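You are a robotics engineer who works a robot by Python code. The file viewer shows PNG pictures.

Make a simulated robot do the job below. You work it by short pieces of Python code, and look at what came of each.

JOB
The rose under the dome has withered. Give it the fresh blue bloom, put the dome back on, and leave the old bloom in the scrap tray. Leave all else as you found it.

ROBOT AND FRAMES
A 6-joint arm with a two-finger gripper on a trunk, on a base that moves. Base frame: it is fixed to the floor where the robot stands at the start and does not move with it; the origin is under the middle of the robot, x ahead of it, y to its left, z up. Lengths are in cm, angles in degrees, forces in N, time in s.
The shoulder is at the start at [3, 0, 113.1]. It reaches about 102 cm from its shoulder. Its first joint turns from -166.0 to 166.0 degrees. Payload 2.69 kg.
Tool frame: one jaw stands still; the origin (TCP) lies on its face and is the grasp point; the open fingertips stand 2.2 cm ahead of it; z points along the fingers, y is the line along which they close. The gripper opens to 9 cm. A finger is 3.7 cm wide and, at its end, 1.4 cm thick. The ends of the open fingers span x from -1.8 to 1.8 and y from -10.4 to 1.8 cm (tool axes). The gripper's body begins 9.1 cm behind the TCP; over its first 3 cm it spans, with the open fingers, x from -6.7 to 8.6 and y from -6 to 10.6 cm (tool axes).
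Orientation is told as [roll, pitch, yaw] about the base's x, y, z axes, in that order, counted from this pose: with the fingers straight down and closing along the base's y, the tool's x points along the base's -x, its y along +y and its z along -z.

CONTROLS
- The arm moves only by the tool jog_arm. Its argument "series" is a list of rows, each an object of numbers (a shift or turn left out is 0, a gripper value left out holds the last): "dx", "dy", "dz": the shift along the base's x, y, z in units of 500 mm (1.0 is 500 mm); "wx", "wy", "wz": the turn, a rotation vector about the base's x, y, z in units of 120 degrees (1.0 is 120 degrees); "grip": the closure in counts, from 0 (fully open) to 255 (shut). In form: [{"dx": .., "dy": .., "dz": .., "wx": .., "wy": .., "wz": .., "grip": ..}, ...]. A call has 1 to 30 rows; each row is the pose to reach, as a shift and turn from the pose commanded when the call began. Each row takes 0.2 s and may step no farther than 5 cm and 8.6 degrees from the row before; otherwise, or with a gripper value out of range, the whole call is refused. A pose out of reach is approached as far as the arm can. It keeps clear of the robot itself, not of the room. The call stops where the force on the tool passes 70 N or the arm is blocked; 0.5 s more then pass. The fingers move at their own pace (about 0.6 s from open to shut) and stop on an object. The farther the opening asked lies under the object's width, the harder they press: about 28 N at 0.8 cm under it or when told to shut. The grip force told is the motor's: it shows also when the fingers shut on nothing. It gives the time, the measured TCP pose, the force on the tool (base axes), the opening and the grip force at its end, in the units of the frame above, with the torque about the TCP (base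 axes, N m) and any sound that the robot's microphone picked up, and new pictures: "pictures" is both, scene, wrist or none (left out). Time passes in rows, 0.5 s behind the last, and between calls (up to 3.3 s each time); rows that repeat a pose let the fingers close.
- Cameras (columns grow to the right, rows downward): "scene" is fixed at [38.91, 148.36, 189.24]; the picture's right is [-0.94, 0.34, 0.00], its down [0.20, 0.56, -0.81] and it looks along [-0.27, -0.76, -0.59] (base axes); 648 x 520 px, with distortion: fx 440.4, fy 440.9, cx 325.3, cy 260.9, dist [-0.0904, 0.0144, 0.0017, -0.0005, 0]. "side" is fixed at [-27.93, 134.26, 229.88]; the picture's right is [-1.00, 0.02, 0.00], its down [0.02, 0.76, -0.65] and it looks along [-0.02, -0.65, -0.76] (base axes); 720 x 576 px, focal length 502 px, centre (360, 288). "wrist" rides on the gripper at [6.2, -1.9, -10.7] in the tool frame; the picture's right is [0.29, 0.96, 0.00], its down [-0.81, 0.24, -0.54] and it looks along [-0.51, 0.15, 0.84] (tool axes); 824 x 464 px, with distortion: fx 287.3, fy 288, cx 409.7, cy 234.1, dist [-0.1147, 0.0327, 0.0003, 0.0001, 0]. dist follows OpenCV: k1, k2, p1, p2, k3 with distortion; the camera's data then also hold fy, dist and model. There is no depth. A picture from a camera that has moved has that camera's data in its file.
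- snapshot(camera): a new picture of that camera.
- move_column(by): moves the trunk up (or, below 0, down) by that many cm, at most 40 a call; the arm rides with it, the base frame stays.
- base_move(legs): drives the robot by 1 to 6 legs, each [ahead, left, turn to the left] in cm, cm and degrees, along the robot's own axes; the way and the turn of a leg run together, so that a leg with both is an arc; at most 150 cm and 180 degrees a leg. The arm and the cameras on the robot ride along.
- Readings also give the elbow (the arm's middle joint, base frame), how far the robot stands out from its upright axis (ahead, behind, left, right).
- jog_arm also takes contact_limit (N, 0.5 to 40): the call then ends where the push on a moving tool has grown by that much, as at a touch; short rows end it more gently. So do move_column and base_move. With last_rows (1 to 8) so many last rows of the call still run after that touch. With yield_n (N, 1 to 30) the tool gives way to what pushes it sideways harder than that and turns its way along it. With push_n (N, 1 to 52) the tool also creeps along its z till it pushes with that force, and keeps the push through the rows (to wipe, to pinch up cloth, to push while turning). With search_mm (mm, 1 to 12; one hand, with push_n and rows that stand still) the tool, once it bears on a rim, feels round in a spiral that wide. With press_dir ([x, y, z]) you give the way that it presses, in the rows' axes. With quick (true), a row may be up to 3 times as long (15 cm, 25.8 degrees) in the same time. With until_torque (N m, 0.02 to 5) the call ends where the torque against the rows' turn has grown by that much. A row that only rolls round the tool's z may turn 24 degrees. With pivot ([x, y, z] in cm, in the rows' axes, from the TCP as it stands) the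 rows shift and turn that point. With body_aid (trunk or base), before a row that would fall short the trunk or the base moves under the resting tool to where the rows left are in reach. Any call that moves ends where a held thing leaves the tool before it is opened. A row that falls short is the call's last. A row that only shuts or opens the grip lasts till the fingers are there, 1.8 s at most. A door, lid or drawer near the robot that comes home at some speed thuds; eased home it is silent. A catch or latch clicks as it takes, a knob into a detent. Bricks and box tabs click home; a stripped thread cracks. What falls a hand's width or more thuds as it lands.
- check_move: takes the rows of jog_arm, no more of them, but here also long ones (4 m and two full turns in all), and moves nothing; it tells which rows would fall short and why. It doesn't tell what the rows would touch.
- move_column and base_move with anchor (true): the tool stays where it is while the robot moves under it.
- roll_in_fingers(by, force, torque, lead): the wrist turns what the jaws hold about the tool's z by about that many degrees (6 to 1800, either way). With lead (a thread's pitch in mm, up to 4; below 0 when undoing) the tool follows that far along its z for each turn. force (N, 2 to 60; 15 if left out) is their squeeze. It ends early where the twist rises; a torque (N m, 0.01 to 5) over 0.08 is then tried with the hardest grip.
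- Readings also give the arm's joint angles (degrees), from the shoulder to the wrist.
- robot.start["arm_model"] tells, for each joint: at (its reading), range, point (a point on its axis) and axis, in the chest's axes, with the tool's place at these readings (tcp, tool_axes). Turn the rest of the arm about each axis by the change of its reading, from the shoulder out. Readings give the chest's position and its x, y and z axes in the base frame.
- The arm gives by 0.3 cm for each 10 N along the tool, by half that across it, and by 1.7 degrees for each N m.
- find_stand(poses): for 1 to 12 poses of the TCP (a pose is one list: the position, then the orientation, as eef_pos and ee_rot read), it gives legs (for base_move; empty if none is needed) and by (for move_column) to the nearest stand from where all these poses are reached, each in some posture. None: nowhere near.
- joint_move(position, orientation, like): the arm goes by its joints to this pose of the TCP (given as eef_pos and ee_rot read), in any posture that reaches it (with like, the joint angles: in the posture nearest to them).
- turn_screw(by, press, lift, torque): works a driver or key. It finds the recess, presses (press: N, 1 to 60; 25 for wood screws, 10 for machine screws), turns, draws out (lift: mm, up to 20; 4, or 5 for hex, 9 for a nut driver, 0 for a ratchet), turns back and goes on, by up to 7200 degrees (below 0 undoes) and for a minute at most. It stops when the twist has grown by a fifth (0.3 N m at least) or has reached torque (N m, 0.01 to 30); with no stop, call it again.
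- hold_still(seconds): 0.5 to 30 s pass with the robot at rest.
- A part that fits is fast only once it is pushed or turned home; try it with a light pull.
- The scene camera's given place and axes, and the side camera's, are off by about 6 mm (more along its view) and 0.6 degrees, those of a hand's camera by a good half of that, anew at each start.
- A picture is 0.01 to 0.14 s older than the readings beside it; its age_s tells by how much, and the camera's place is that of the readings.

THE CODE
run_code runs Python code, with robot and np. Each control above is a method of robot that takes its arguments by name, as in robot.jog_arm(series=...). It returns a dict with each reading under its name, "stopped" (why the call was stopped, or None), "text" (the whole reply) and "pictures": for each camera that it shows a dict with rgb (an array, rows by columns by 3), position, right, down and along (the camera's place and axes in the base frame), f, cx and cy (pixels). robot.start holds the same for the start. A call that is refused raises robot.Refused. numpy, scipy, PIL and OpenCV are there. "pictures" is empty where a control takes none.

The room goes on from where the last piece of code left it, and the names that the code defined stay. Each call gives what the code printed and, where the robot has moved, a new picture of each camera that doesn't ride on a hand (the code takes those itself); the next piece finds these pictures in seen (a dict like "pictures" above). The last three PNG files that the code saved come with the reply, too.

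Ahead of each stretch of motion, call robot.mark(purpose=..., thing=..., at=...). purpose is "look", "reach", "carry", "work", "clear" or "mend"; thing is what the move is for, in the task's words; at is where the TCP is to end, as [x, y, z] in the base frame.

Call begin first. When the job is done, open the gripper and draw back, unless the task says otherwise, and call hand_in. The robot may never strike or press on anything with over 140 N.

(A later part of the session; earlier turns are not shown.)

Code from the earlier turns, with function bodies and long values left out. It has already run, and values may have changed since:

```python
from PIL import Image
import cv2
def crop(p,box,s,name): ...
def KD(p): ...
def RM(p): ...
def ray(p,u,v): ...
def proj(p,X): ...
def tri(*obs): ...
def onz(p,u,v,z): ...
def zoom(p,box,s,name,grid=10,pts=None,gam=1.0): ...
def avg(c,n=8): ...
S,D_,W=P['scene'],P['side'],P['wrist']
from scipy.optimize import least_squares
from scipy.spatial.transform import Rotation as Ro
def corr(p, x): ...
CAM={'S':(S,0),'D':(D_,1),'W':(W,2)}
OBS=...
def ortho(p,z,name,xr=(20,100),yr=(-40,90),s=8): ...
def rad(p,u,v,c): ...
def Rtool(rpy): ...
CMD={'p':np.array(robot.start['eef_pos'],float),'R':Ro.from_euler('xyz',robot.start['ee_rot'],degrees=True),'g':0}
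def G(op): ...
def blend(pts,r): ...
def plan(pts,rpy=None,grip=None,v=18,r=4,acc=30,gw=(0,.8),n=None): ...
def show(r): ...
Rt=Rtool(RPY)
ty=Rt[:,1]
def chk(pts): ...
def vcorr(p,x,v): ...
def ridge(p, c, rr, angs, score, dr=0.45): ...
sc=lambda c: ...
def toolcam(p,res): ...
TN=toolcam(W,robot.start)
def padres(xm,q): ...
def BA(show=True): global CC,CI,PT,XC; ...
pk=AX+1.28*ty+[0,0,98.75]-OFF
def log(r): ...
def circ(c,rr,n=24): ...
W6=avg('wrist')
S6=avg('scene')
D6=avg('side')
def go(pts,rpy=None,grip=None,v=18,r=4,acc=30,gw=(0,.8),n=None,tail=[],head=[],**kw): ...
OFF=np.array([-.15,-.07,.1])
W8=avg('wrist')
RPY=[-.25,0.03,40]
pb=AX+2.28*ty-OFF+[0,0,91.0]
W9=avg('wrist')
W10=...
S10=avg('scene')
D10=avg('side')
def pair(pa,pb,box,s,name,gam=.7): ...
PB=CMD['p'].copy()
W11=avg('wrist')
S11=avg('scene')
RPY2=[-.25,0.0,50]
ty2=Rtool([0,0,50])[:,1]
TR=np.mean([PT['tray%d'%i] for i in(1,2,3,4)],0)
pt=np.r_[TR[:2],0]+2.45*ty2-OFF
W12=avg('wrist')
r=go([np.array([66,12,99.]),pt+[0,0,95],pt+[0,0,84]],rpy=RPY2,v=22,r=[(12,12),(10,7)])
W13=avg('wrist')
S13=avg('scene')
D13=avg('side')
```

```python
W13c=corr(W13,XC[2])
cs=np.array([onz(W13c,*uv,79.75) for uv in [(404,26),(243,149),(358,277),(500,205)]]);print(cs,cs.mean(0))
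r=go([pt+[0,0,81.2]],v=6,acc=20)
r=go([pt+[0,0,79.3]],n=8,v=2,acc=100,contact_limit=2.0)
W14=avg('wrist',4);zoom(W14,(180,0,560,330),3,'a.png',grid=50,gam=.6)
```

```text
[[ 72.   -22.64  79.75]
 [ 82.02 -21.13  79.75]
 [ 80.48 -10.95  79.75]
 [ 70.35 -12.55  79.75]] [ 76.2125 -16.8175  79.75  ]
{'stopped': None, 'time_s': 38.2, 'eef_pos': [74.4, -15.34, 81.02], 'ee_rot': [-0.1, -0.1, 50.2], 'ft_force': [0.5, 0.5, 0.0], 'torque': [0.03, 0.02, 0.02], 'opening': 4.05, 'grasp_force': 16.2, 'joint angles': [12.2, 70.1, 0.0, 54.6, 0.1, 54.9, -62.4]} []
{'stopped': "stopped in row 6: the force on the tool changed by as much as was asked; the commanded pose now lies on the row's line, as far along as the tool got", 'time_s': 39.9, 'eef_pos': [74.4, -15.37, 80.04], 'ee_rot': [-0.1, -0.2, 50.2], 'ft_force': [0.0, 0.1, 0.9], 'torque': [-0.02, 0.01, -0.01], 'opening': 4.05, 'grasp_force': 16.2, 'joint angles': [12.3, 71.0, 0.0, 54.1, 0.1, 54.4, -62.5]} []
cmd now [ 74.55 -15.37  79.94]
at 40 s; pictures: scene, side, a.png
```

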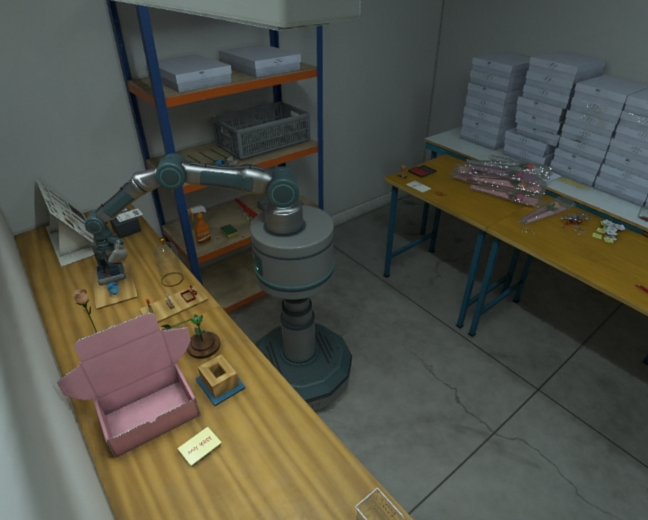

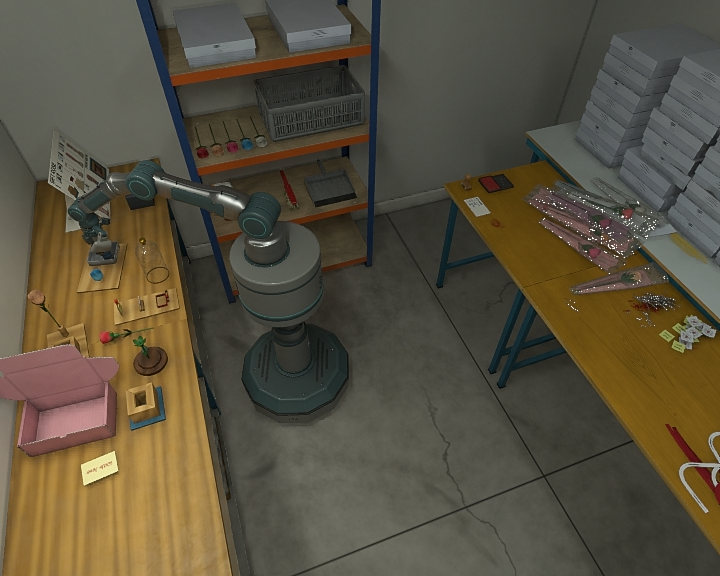

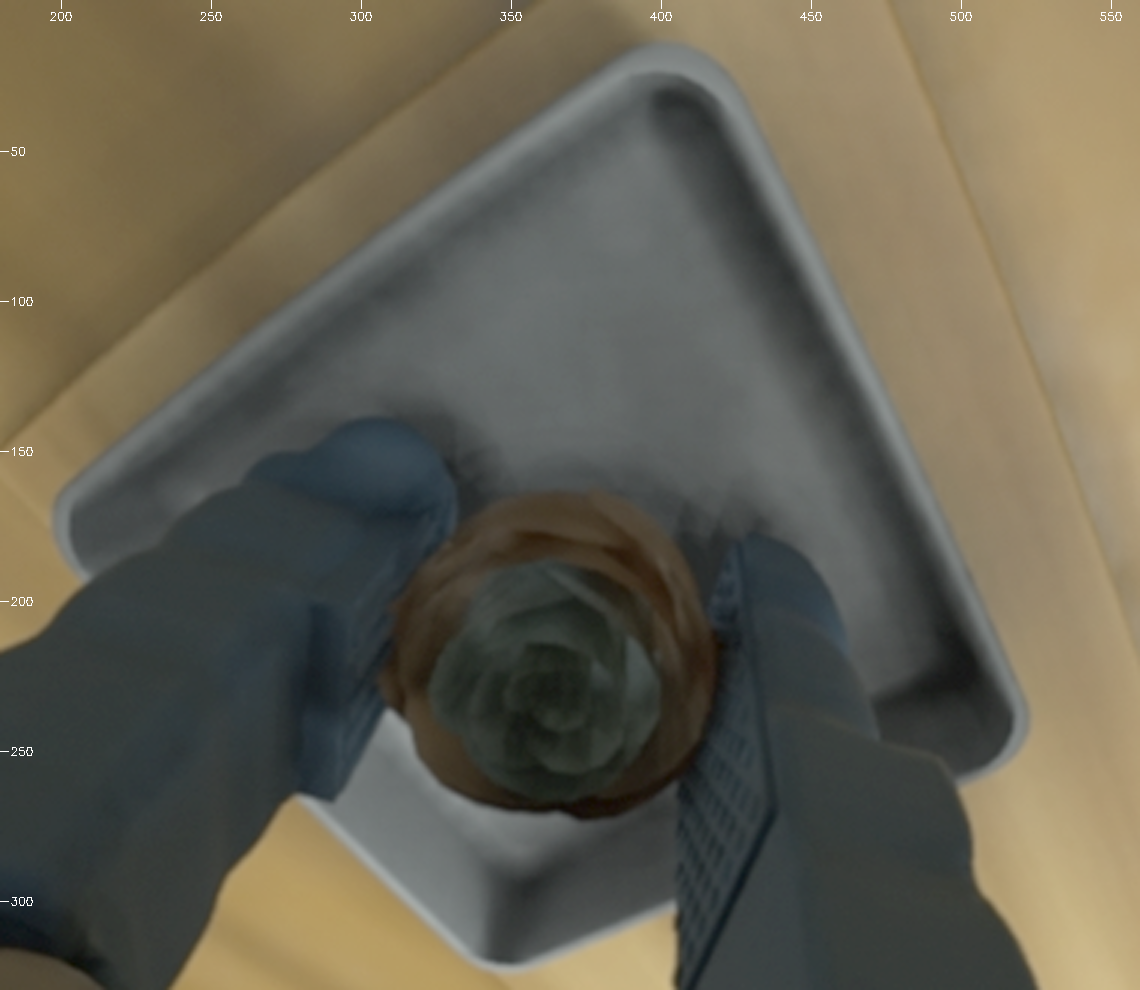

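```python
robot.mark(purpose='clear',thing='old bloom',at=[float(x) for x in CMD['p']+[0,0,6]])
z0=np.zeros(3)
r=go([CMD['p']+.25*ty2+[0,0,1.2]],head=[(z0,G(4.3)),(z0+.1*ty2,G(5.0)),(z0+.2*ty2,G(5.0))],n=2,v=5)
BL=np.array([74.3,-3.35,0])
pbl=BL+2.3*ty-OFF
robot.mark(purpose='reach',thing='fresh blue bloom',at=[float(x) for x in pbl+[0,0,79.7]])
r=go([CMD['p']+[0,0,7.5],pbl+[0,0,88.5],pbl+[0,0,86]],rpy=RPY,grip=G(6.3),gw=(.35,.85),v=14,r=[(3,5),(5,2.5)]);log(r)
W15=avg('wrist');W15c=corr(W15,XC[2]);zoom(W15,(0,0,824,464),2,'a.png',grid=50,gam=.7)
zoom(W15,(300,100,450,240),7,'b.png',gam=.7,pts=proj(W15c,circ(BL+[0,0,81.5],2.1)))
```

```text
{'stopped': None, 'time_s': 41.5, 'eef_pos': [74.25, -15.36, 81.2], 'ee_rot': [0.0, -0.1, 50.2], 'ft_force': [0.4, -0.4, 0.4], 'torque': [-0.01, 0.0, 0.05], 'opening': 5.02, 'grasp_force': 0.1, 'joint angles': [12.2, 69.6, 0.0, 55.2, 0.1, 54.9, -62.4]} []
{'stopped': None, 'time_s': 45.0, 'eef_pos': [72.71, -1.56, 86.07], 'ee_rot': [0.0, 0.0, 40.1], 'ft_force': [-0.4, 0.6, 0.4], 'torque': [0.01, 0.01, -0.02], 'opening': 6.31, 'grasp_force': 0.0, 'joint angles': [1.3, 60.3, 0.0, 67.1, 0.1, 52.4, -41.5]} []
meas-cmd [-0.26 -0.04  0.17]
at 45 s; pictures: scene, side, a.png, b.png
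```

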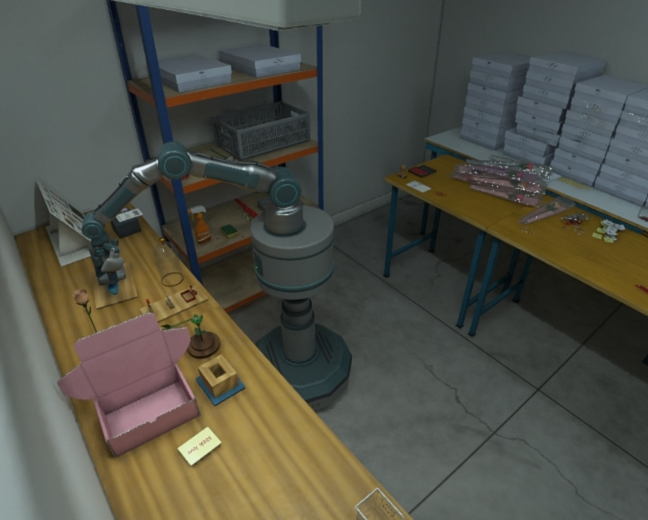

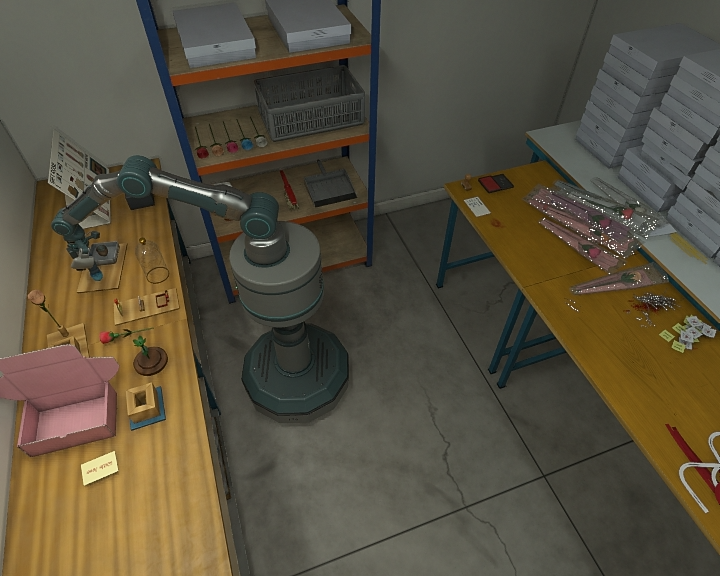

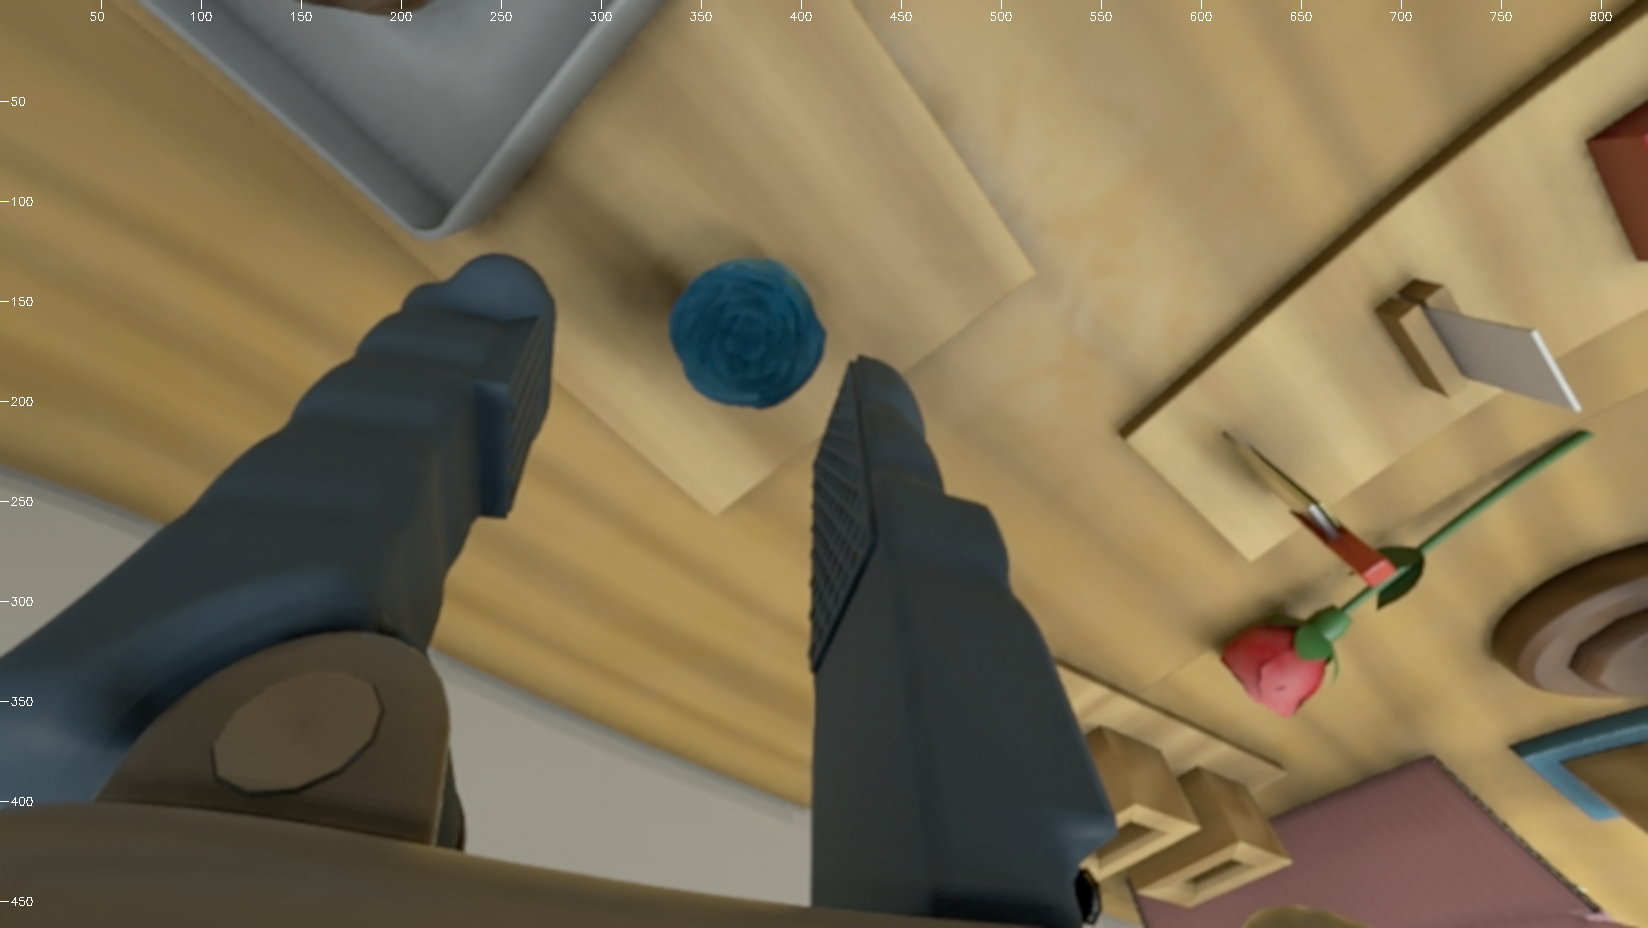

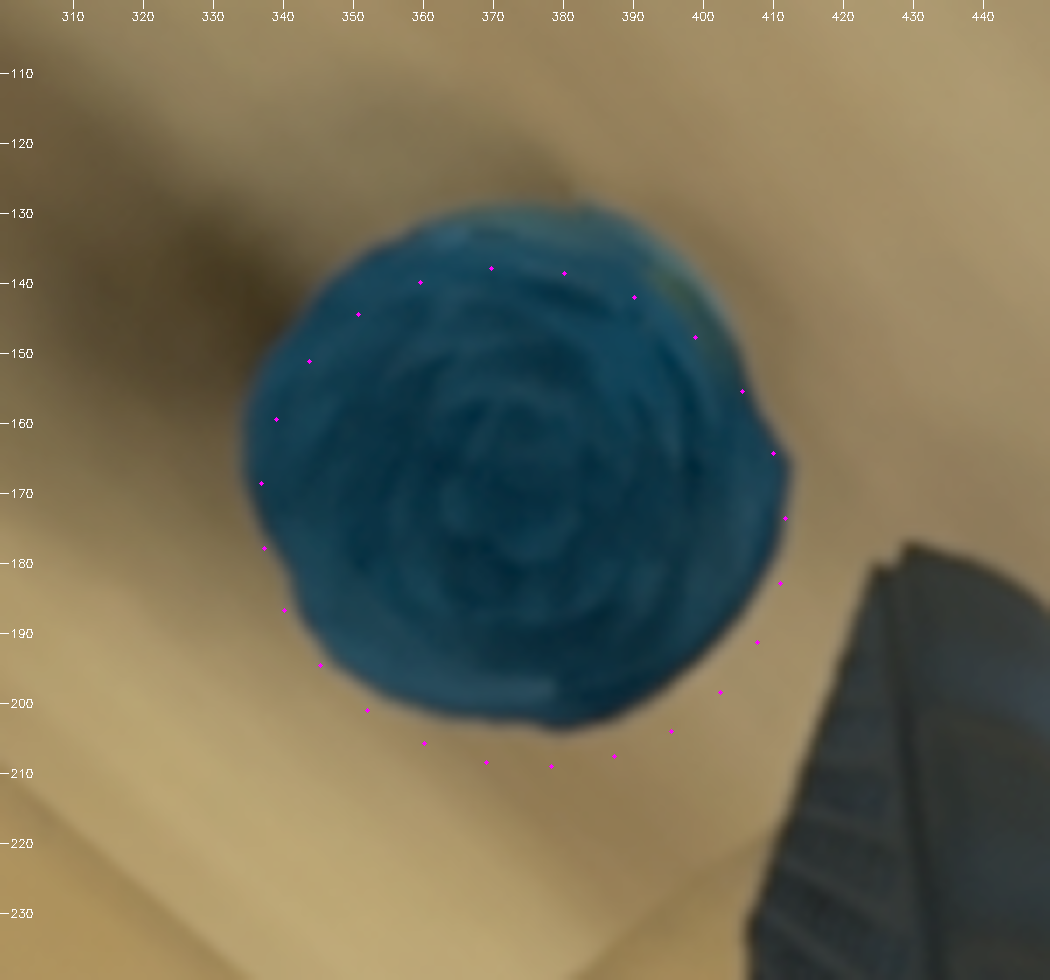

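```python
CAM['W15']=(W15,2);CAM['W13']=(W13,2);CAM['W12']=(W12,2);CAM['W8']=(W8,2);CAM['W9']=(W9,2)
zoom(W15,(490,110,540,160),8,'t.png')
OBS['tb1']['W15']=(517.3,135.5);OBS['tb2']['W15']=(357.5,257);OBS['brd2']['W15']=(625.5,280)
OBS['tb1']['W13']=(574,300);OBS['brd2']['W13']=(618.5,387.5)
OBS['brd3']={'W13':(586,348),'W15':(562,219),'S':(139.5,308)}
OBS['stemend']['W15']=(794,216)
OBS['boss1']={'W8':(381,82.5),'W9':(374.5,90.5),'W12':(384.7,81)}
OBS['boss2']={'W8':(402.7,84),'W9':(402,92.5),'W12':(405.3,82.7)}
OBS['boss3']={'W8':(428.3,116),'W9':(433.5,132.5),'W12':(429.5,113)}
OBS['leaf']={'W8':(351,115),'W9':(335,133.5),'W12':(357.3,112),'W':(336,255.7),'W2':(365.5,116)}
OBS['stemfoot']['W9']=(384.7,141.3);OBS['stemfoot']['W13']=(770.5,438)
OBS['seat']={'W12':(386.3,144.5),'S':(197.1,320.6)}
BA(['stemfoot','seat','leaf','boss1','boss2','boss3','stemend','tb1','tb2','tb3','brd2','brd3','bluebloom'])
AX=np.r_[PT['stemfoot'][:2],0]
for n,uv in [('seat',(386.3,144.5)),('seatL',(376.3,144.5)),('seatR',(396.5,144.5)),('tip',(385.7,147))]: print(n,rad(CC['W12'],*uv,AX), onz(CC['W12'],*uv,88.2))
# outline fit
prof=np.array([(0,.8),(.4,1.15),(.8,1.5),(1.3,1.75),(1.9,1.92),(3.0,2.05),(4.0,2.12),(4.25,2.1)])
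def hullpx(p,c,k=1.):
    X=np.vstack([circ([c[0],c[1],c[2]+h],rr*k,48) for h,rr in prof]);return cv2.convexHull(proj(p,X).astype(np.float32))
def fitbloom(p,uvs,c0,freez=False,k=1.):
    def f(x):
        h=hullpx(p,[x[0],x[1],x[2] if freez else c0[2]],k if freez else x[2]);return [cv2.pointPolygonTest(h,(float(u),float(v)),True) for u,v in uvs]
    s=least_squares(f,[c0[0],c0[1],c0[2] if freez else 1.],diff_step=None,jac=lambda x:np.array([(np.array(f(x+d))-np.array(f(x-d)))/.04 for d in np.eye(3)*.02]).T)
    return s.x.round(3),np.sqrt(np.mean(s.fun**2)).round(2)
def bluemask(p,box):
    a=cv2.resize(p['rgb'].astype(np.float32),None,fx=4,fy=4,interpolation=cv2.INTER_CUBIC)
    m=((a[...,2]-a[...,0])>0).astype(np.uint8);mm=np.zeros_like(m);x0,y0,x1,y1=[4*b for b in box];mm[y0:y1,x0:x1]=m[y0:y1,x0:x1]
    c=max(cv2.findContours(mm,cv2.RETR_EXTERNAL,cv2.CHAIN_APPROX_NONE)[0],key=len)[:,0];return (c+.5)/4-.5
ob=bluemask(W15,(325,120,416,212));ob=ob[::len(ob)//40]
print('blue k',fitbloom(CC['W15'],ob,[74.3,-3.4,76.85]));print('blue z',fitbloom(CC['W15'],ob,[74.3,-3.4,76.85],True))
o8=[(336.5,166),(338,155),(344,147),(352,140),(362,133.5),(372,130.5),(384,130.5),(394,134),(403,142),(410,153),(415.5,168),(414.5,180),(410,191),(403,198.5),(394,204.5),(383,208),(372,206),(360,203.5),(350,197.5),(344,188),(339,178)]
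print('old k',fitbloom(CC['W8'],o8,[44,36,88.2]));print('old z',fitbloom(CC['W8'],o8,[44,36,88.2],True))
import os;os.remove('t.png')
zoom(S,(95,270,130,305),18,'a.png',grid=5,pts=hullpx(CC['S'],[74.3,-3.5,76.85])[:,0]);zoom(D_,(80,258,115,293),18,'b.png',grid=5,pts=hullpx(CC['D'],[74.3,-3.5,76.85])[:,0])
zoom(W6,(590,370,665,440),10,'c.png',pts=hullpx(CC['W6'],AX+[0,0,88.2])[:,0])
```

```text
[[ 0.07  0.23 -0.1   0.14 -0.03 -0.26]
 [ 0.25 -0.1   0.18  0.07  0.15 -0.3 ]
 [-0.15 -0.09  0.18 -0.25  0.03  0.17]] pad [ 1.45  1.97 -4.46  0.03]
{'W': [0.01, -0.02, -0.03, 0.11, 0.0, 0.01], 'W1': [-0.02, 0.02, 0.03, -0.09, -0.07, -0.04], 'W6': [0.02, 0.0, -0.02, -0.01, 0.04, 0.01], 'W2': [-0.03, 0.04, -0.0, -0.04, -0.09, 0.03], 'W15': [0.0, -0.01, 0.02, 0.03, 0.02, -0.0], 'W13': [-0.04, -0.01, 0.02, -0.05, -0.05, -0.04], 'W12': [0.04, -0.0, -0.01, 0.0, 0.09, -0.04], 'W8': [-0.0, -0.0, 0.01, 0.02, 0.01, 0.03], 'W9': [-0.0, -0.01, 0.01, 0.05, 0.02, 0.04]} 24.14955831565593
{'ring': array([44.02, 36.05, 78.38,  4.39])}
stemfoot [44.04 36.01 78.81] {'S': [0.3, 0.3], 'D': [0.2, -0.3], 'W': [0.1, 0.6], 'W6': [-0.0, 0.3], 'W2': [0.1, -0.1], 'W9': [-0.1, -0.1], 'W13': [0.1, -0.3]}
seat [43.96 36.09 88.2 ] {'W12': [-0.0, 0.0], 'S': [0.1, 0.0]}
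leaf [45.54 33.21 82.9 ] {'W8': [0.0, 0.3], 'W9': [0.0, 0.3], 'W12': [0.1, -0.5], 'W': [-0.2, -0.2], 'W2': [-0.1, -0.2]}
boss1 [42.5  32.58 78.87] {'W8': [-0.2, -0.2], 'W9': [-0.1, -0.1], 'W12': [0.3, 0.4]}
boss2 [40.89 33.76 79.3 ] {'W8': [0.1, -0.1], 'W9': [-0.2, -0.0], 'W12': [0.1, 0.2]}
boss3 [40.42 37.29 79.85] {'W8': [0.1, 0.1], 'W9': [0.2, -0.1], 'W12': [-0.4, 0.0]}
stemend [46.86 20.77 76.2 ] {'D': [0.2, -0.4], 'W': [-0.2, 0.2], 'W1': [0.1, 0.3], 'W15': [0.0, -0.2]}
tb1 [65.84  0.82 76.78] {'S': [-0.1, -0.4], 'D': [-0.1, -0.2], 'W15': [-0.1, 0.4], 'W13': [0.3, -0.4]}
tb2 [81.43  2.98 76.84] {'S': [-0.1, -0.2], 'D': [0.2, 0.3], 'W15': [-0.0, 0.0]}
tb3 [ 69.13 -24.8   76.82] {'D': [0.1, 0.1], 'W6': [-0.0, 0.0]}
brd2 [61.58 19.47 76.74] {'D': [-0.1, 0.1], 'W': [0.2, -0.3], 'W1': [-0.0, -0.5], 'W15': [-0.0, 0.2], 'W13': [-0.2, 0.2]}
brd3 [65.12  9.12 76.64] {'W13': [-0.2, 0.4], 'W15': [0.1, -0.4], 'S': [-0.4, 0.6]}
bluebloom [74.46 -3.55 79.71] {'S': [-0.0, -0.0], 'D': [0.0, 0.0]}
seat (0.11, 88.16) [43.96 36.09 88.2 ]
seatL (0.58, 89.15) [44.58 35.68 88.2 ]
seatR (0.85, 87.73) [43.33 36.5  88.2 ]
tip (0.11, 88.84) [44.11 36.21 88.2 ]
blue k (array([74.392, -3.504,  1.   ]), np.float64(1.16))
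blue z (array([74.397, -3.5  , 76.831]), np.float64(1.16))
old k (array([43.951, 36.021,  1.001]), np.float64(1.03))
old z (array([43.952, 36.021, 88.198]), np.float64(1.03))
at 45 s; pictures: a.png, b.png, c.png
```

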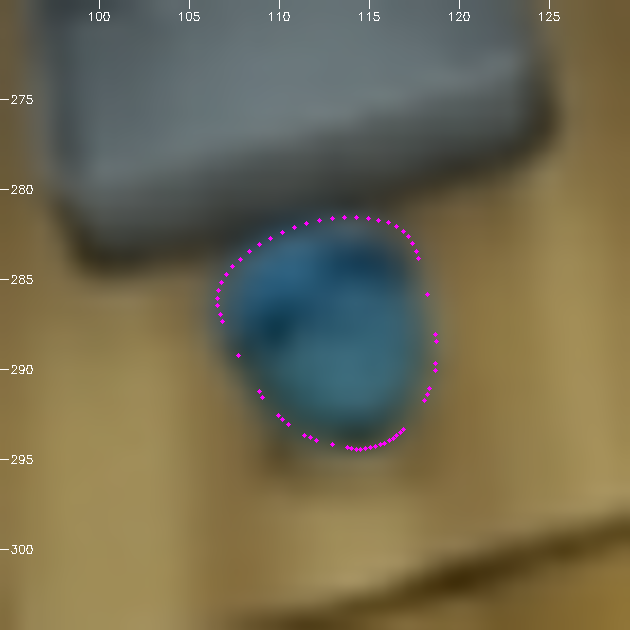

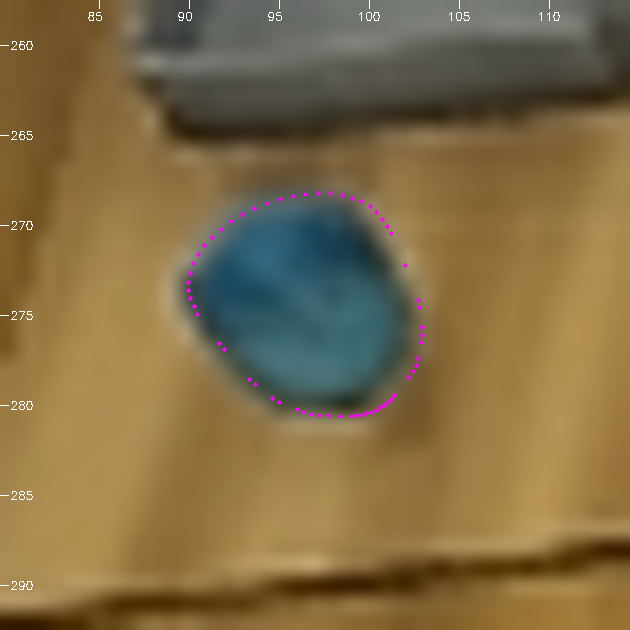

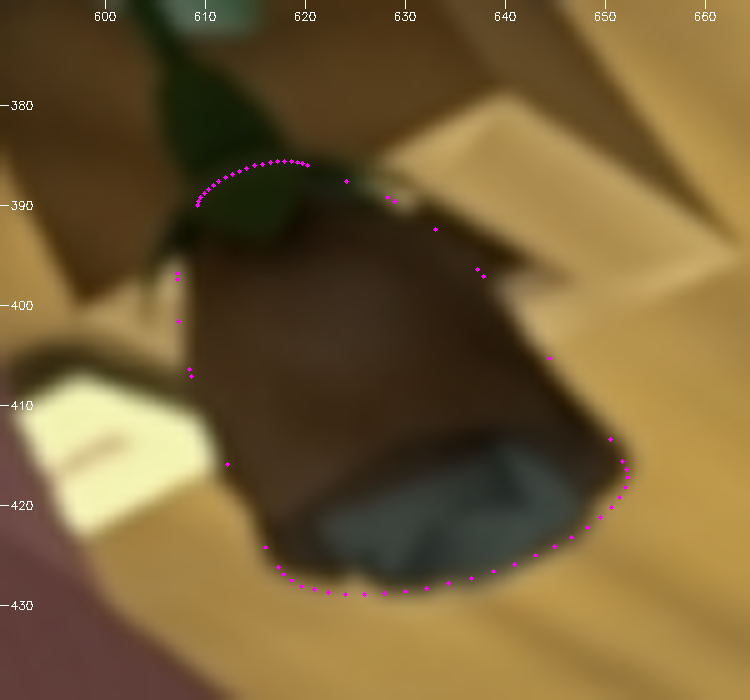

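```python
TCc=corr(TN,XC[2])
for n,uv in [('pad tip end',(322,170)),('pad upper end',(297,202)),('ball',(303,138.5)),('ball side',(330,163))]:
    o,d=ray(TCc,*uv);print(n,[(o+d*(x-o[0])/d[0]).round(2) for x in(1.5,1.85)])
for n,uv in [('far pad upper',(291,267))]:
    o,d=ray(TCc,*uv);print(n,[(o+d*(x-o[0])/d[0]).round(2) for x in(-1.5,-1.85)])
SE=np.array([43.96,36.08,0])
def tl(X): return (Rt.T@(X-SE)).round(2)
for a,b in [((361,135),(194.5,313.5)),((357,163),(190,318.8)),((400,122.5),(202,314))]:
    X,e=tri((CC['W12'],*a),(CC['S'],*b));print(X,e,tl(X))
for z in(88.5,89,89.5): print(z,[tl(onz(CC['W12'],*uv,z))[:2] for uv in[(361,135),(400,122),(414,157),(395,171),(357,163)]])
zoom(D13,(125,328,155,358),22,'a.png',grid=5,gam=.7);zoom(W,(325,255,375,300),14,'b.png',grid=5,gam=.6);zoom(W6,(595,370,650,410),14,'c.png',grid=5,gam=.45)
```

```text
pad tip end [array([ 1.5 , -4.19, -0.16]), array([ 1.85, -4.03, -0.96])]
pad upper end [array([ 1.5 , -4.22, -2.94]), array([ 1.85, -4.06, -3.53])]
ball [array([ 1.5 , -5.89,  2.81]), array([ 1.85, -5.59,  1.77])]
ball side [array([ 1.5 , -4.1 ,  0.74]), array([ 1.85, -3.94, -0.13])]
far pad upper [array([-1.5 , -4.33, -2.5 ]), array([-1.85, -4.43, -2.12])]
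[44.47 34.33 90.  ] [array([ 2., -1.]), array([-0.5, -0. ])] [  0.73  -1.67 -90.  ]
[46.14 35.8  89.47] [array([ 1.1, -0.5]), array([-0.3, -0. ])] [ -1.49  -1.62 -89.47]
[42.01 35.11 89.69] [array([ 0.2, -0.1]), array([-0.,  0.])] [  2.12   0.51 -89.69]
88.5 [array([ 0.22, -1.93]), array([1.9 , 0.51]), array([-0.22,  2.23]), array([-1.69,  1.16]), array([-1.91, -1.76])]
89 [array([ 0.36, -1.88]), array([2.  , 0.51]), array([-0.07,  2.17]), array([-1.52,  1.14]), array([-1.73, -1.72])]
89.5 [array([ 0.49, -1.83]), array([2.1, 0.5]), array([0.06, 2.12]), array([-1.34,  1.11]), array([-1.54, -1.67])]
at 45 s; pictures: a.png, b.png, c.png
```

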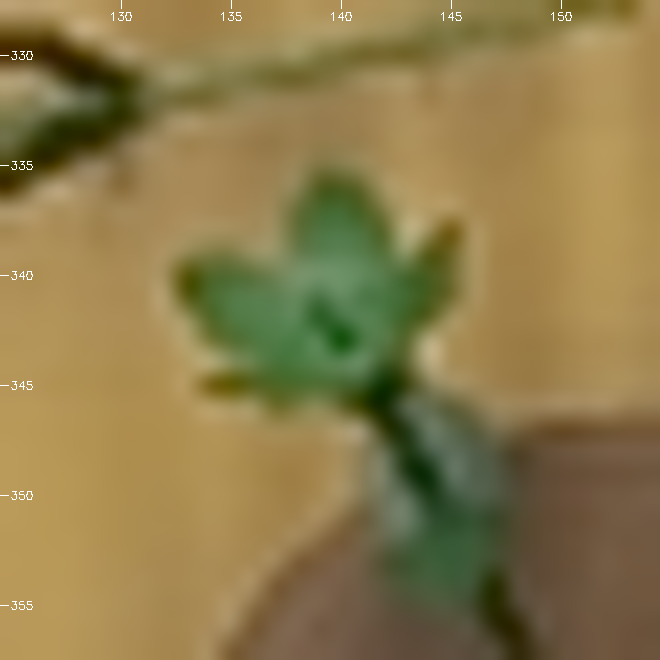

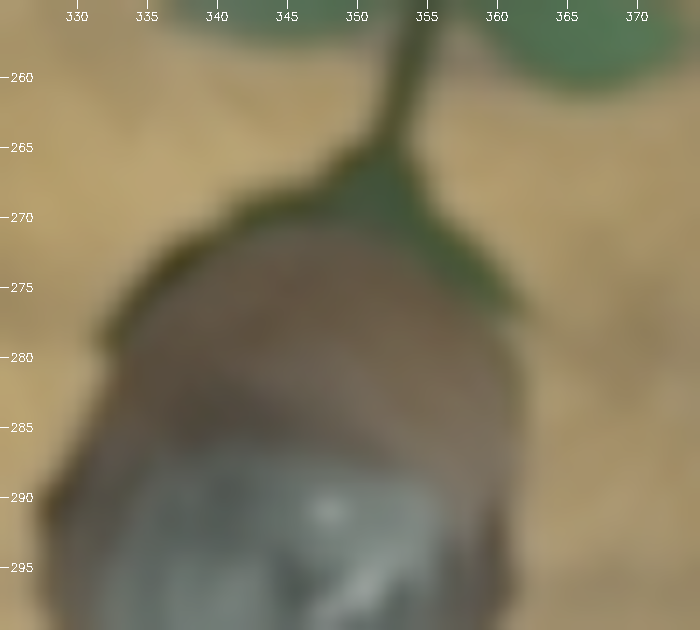

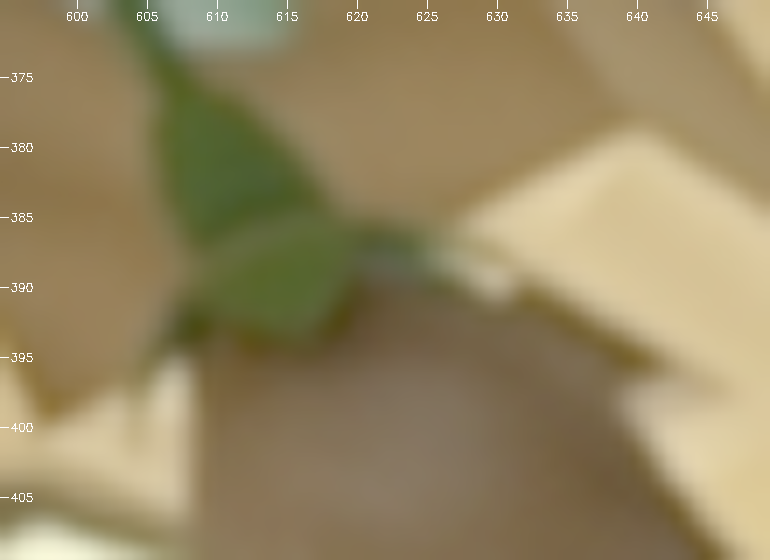

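```python
def tcp_of(c):
    R=RM(c).T@RM(TCc)   # tool axes in base
    return c['position']-R@TCc['position'],R
t15,R15=tcp_of(CC['W15']);print(t15,t15-CMD['p'],Ro.from_matrix(R15@np.diag([-1.,1,-1])).as_euler('xyz',degrees=True))
for k,cm in [('W12',PB+[0,0,8]),('W9',pb),('W2',pk)]:
    t,R=tcp_of(CC[k]);print(k,(t-cm).round(2),Ro.from_matrix(R@np.diag([-1.,1,-1])).as_euler('xyz',degrees=True).round(2))
o15=t15-CMD['p']
BL=np.array([74.40,-3.47,0])
pg=BL+2.3*ty+[0,0,76.83+3.7]-o15
robot.mark(purpose='reach',thing='fresh blue bloom',at=[float(x) for x in pg])
r=go([pg+[0,0,3],pg],grip=G(5.4),v=7,acc=15,r=1.5);log(r)
W16=avg('wrist');zoom(W16,(250,100,490,300),4,'a.png',gam=.6,pts=hullpx(corr(W16,XC[2]),BL+[0,0,76.83])[:,0])
if not r['stopped'] and np.linalg.norm(r['ft_force'])<3:
    r=go([CMD['p']-0.22*ty],grip=G(4.4),n=2,gw=(0,1),tail=[G(3.55)]*4);log(r)
    W17=avg('wrist');zoom(W17,(250,100,490,300),4,'b.png',gam=.6)
```

```text
[72.8485946  -1.57873455 86.05039669] [-0.1229939  -0.06063677  0.15039669] [-1.50490963e-01  7.22529858e-03  3.99817776e+01]
W12 [-0.11 -0.    0.06] [-0.26 -0.   40.01]
W9 [-0.11 -0.09 -0.08] [-0.3   0.25 39.76]
W2 [-0.09 -0.15  0.21] [ 9.000e-02 -1.000e-02  3.999e+01]
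{'stopped': None, 'time_s': 46.8, 'eef_pos': [72.83, -1.9, 80.57], 'ee_rot': [-0.1, -0.2, 40.2], 'ft_force': [-0.4, -0.1, -0.3], 'torque': [0.03, -0.02, -0.01], 'opening': 5.47, 'grasp_force': 0.1, 'joint angles': [1.5, 65.5, 0.0, 65.6, -0.1, 48.5, -41.5]} []
meas-cmd [-0.21 -0.25  0.19]
{'stopped': None, 'time_s': 48.4, 'eef_pos': [72.98, -1.97, 80.5], 'ee_rot': [-0.1, 0.1, 40.1], 'ft_force': [-0.5, 0.8, 0.0], 'torque': [0.0, -0.03, -0.04], 'opening': 4.12, 'grasp_force': 16.2, 'joint angles': [1.6, 65.8, 0.0, 65.0, 0.0, 49.0, -41.7]} []
meas-cmd [-0.21 -0.15  0.12]
at 48 s; pictures: scene, side, a.png, b.png
```

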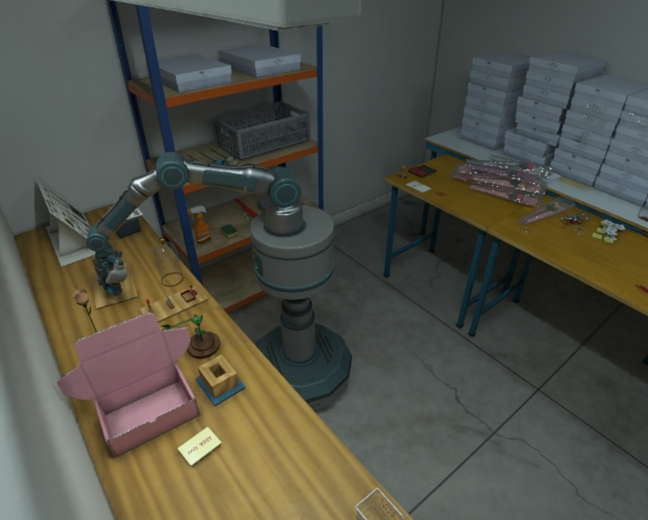

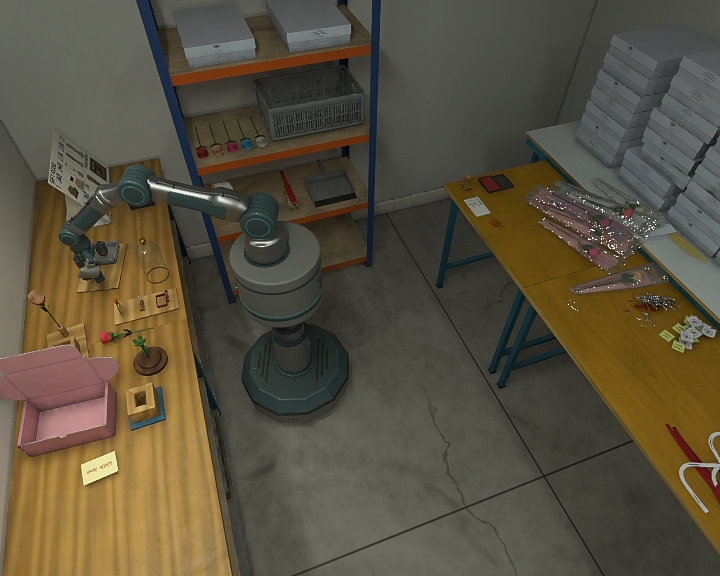

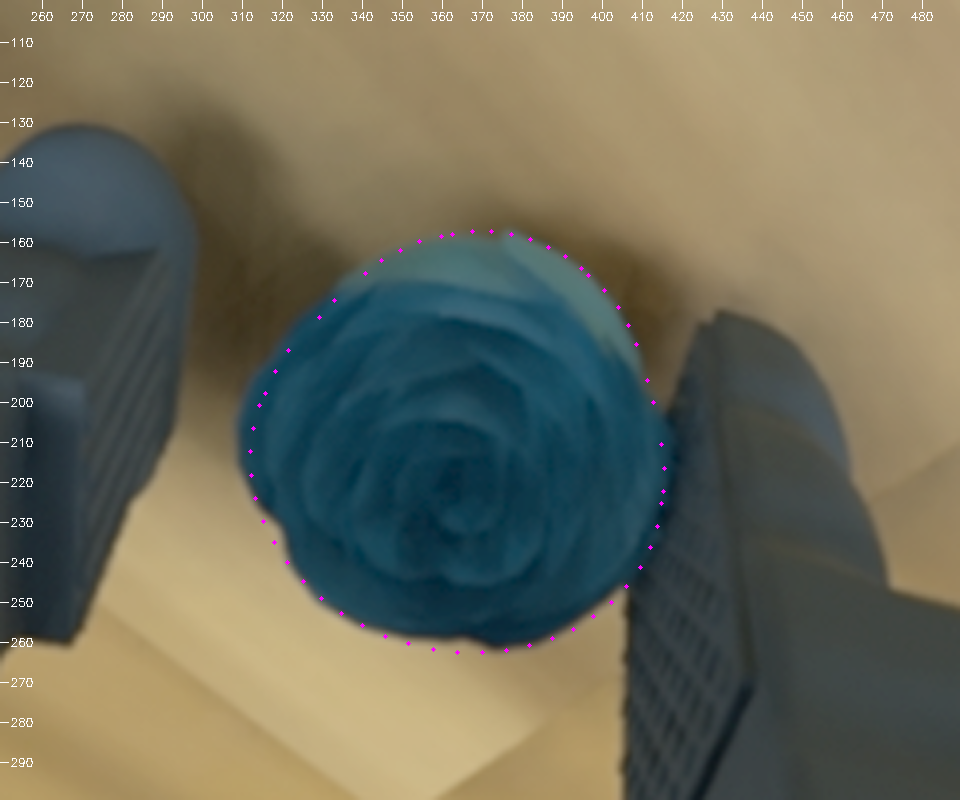

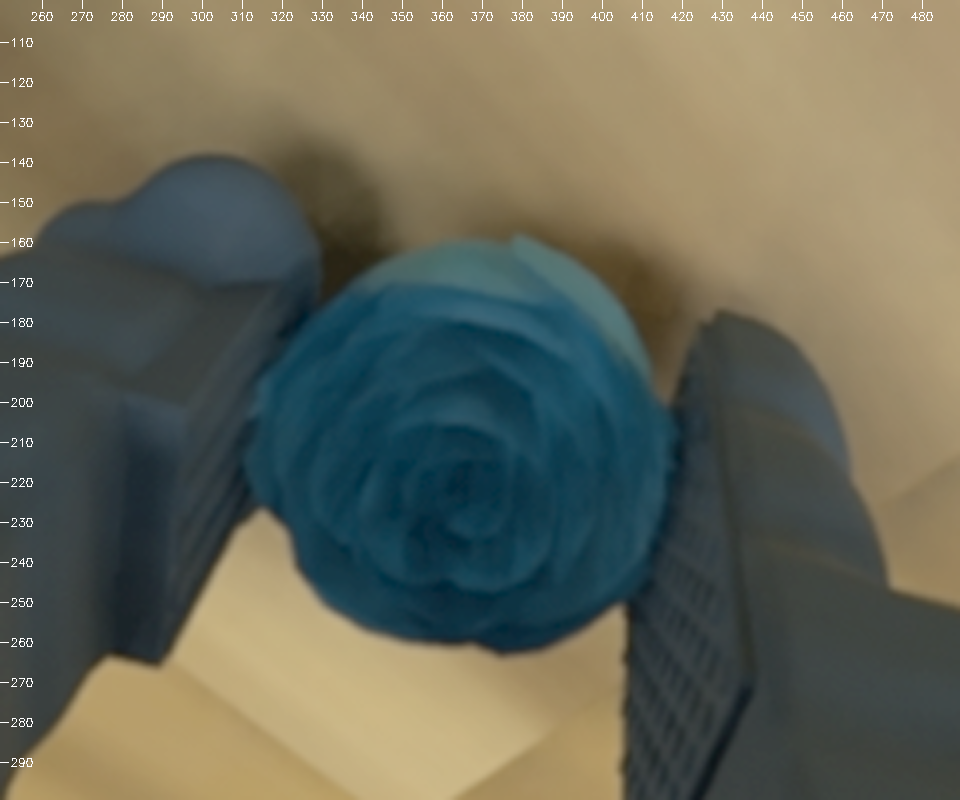

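```python
PG=CMD['p'].copy()
SE=np.array([43.97,36.06,0])
oR=np.array([-.11,-.05,.06])
ps=SE+2.07*ty-oR
robot.mark(purpose='carry',thing='fresh blue bloom',at=[float(x) for x in ps+[0,0,91.9]])
r=go([PG+[0,0,14],np.array([64,14,99.5]),ps+[0,0,100],ps+[0,0,97]],v=22,r=[(9,8),(8,10),(7,2.5)]);log(r)
W18=avg('wrist');W18c=corr(W18,XC[2]);zoom(W18,(290,60,460,280),5,'a.png',gam=.6,pts=proj(W18c,circ(SE+[0,0,88.2],.72,12)))
zoom(W18,(360,130,410,175),18,'b.png',gam=.6,grid=5)
S18=avg('scene');pair(S13,S18,(170,280,225,360),11,'c.png')
```

```text
{'stopped': None, 'time_s': 53.4, 'eef_pos': [42.57, 37.51, 97.09], 'ee_rot': [-0.1, 0.1, 40.1], 'ft_force': [0.1, 0.0, 0.1], 'torque': [0.02, -0.01, -0.01], 'opening': 4.12, 'grasp_force': 17.0, 'joint angles': [-43.6, 32.7, 0.0, 103.1, 0.0, 44.1, 3.5]} []
meas-cmd [-0.18 -0.19  0.15]
at 53 s; pictures: scene, side, a.png, b.png, c.png
```

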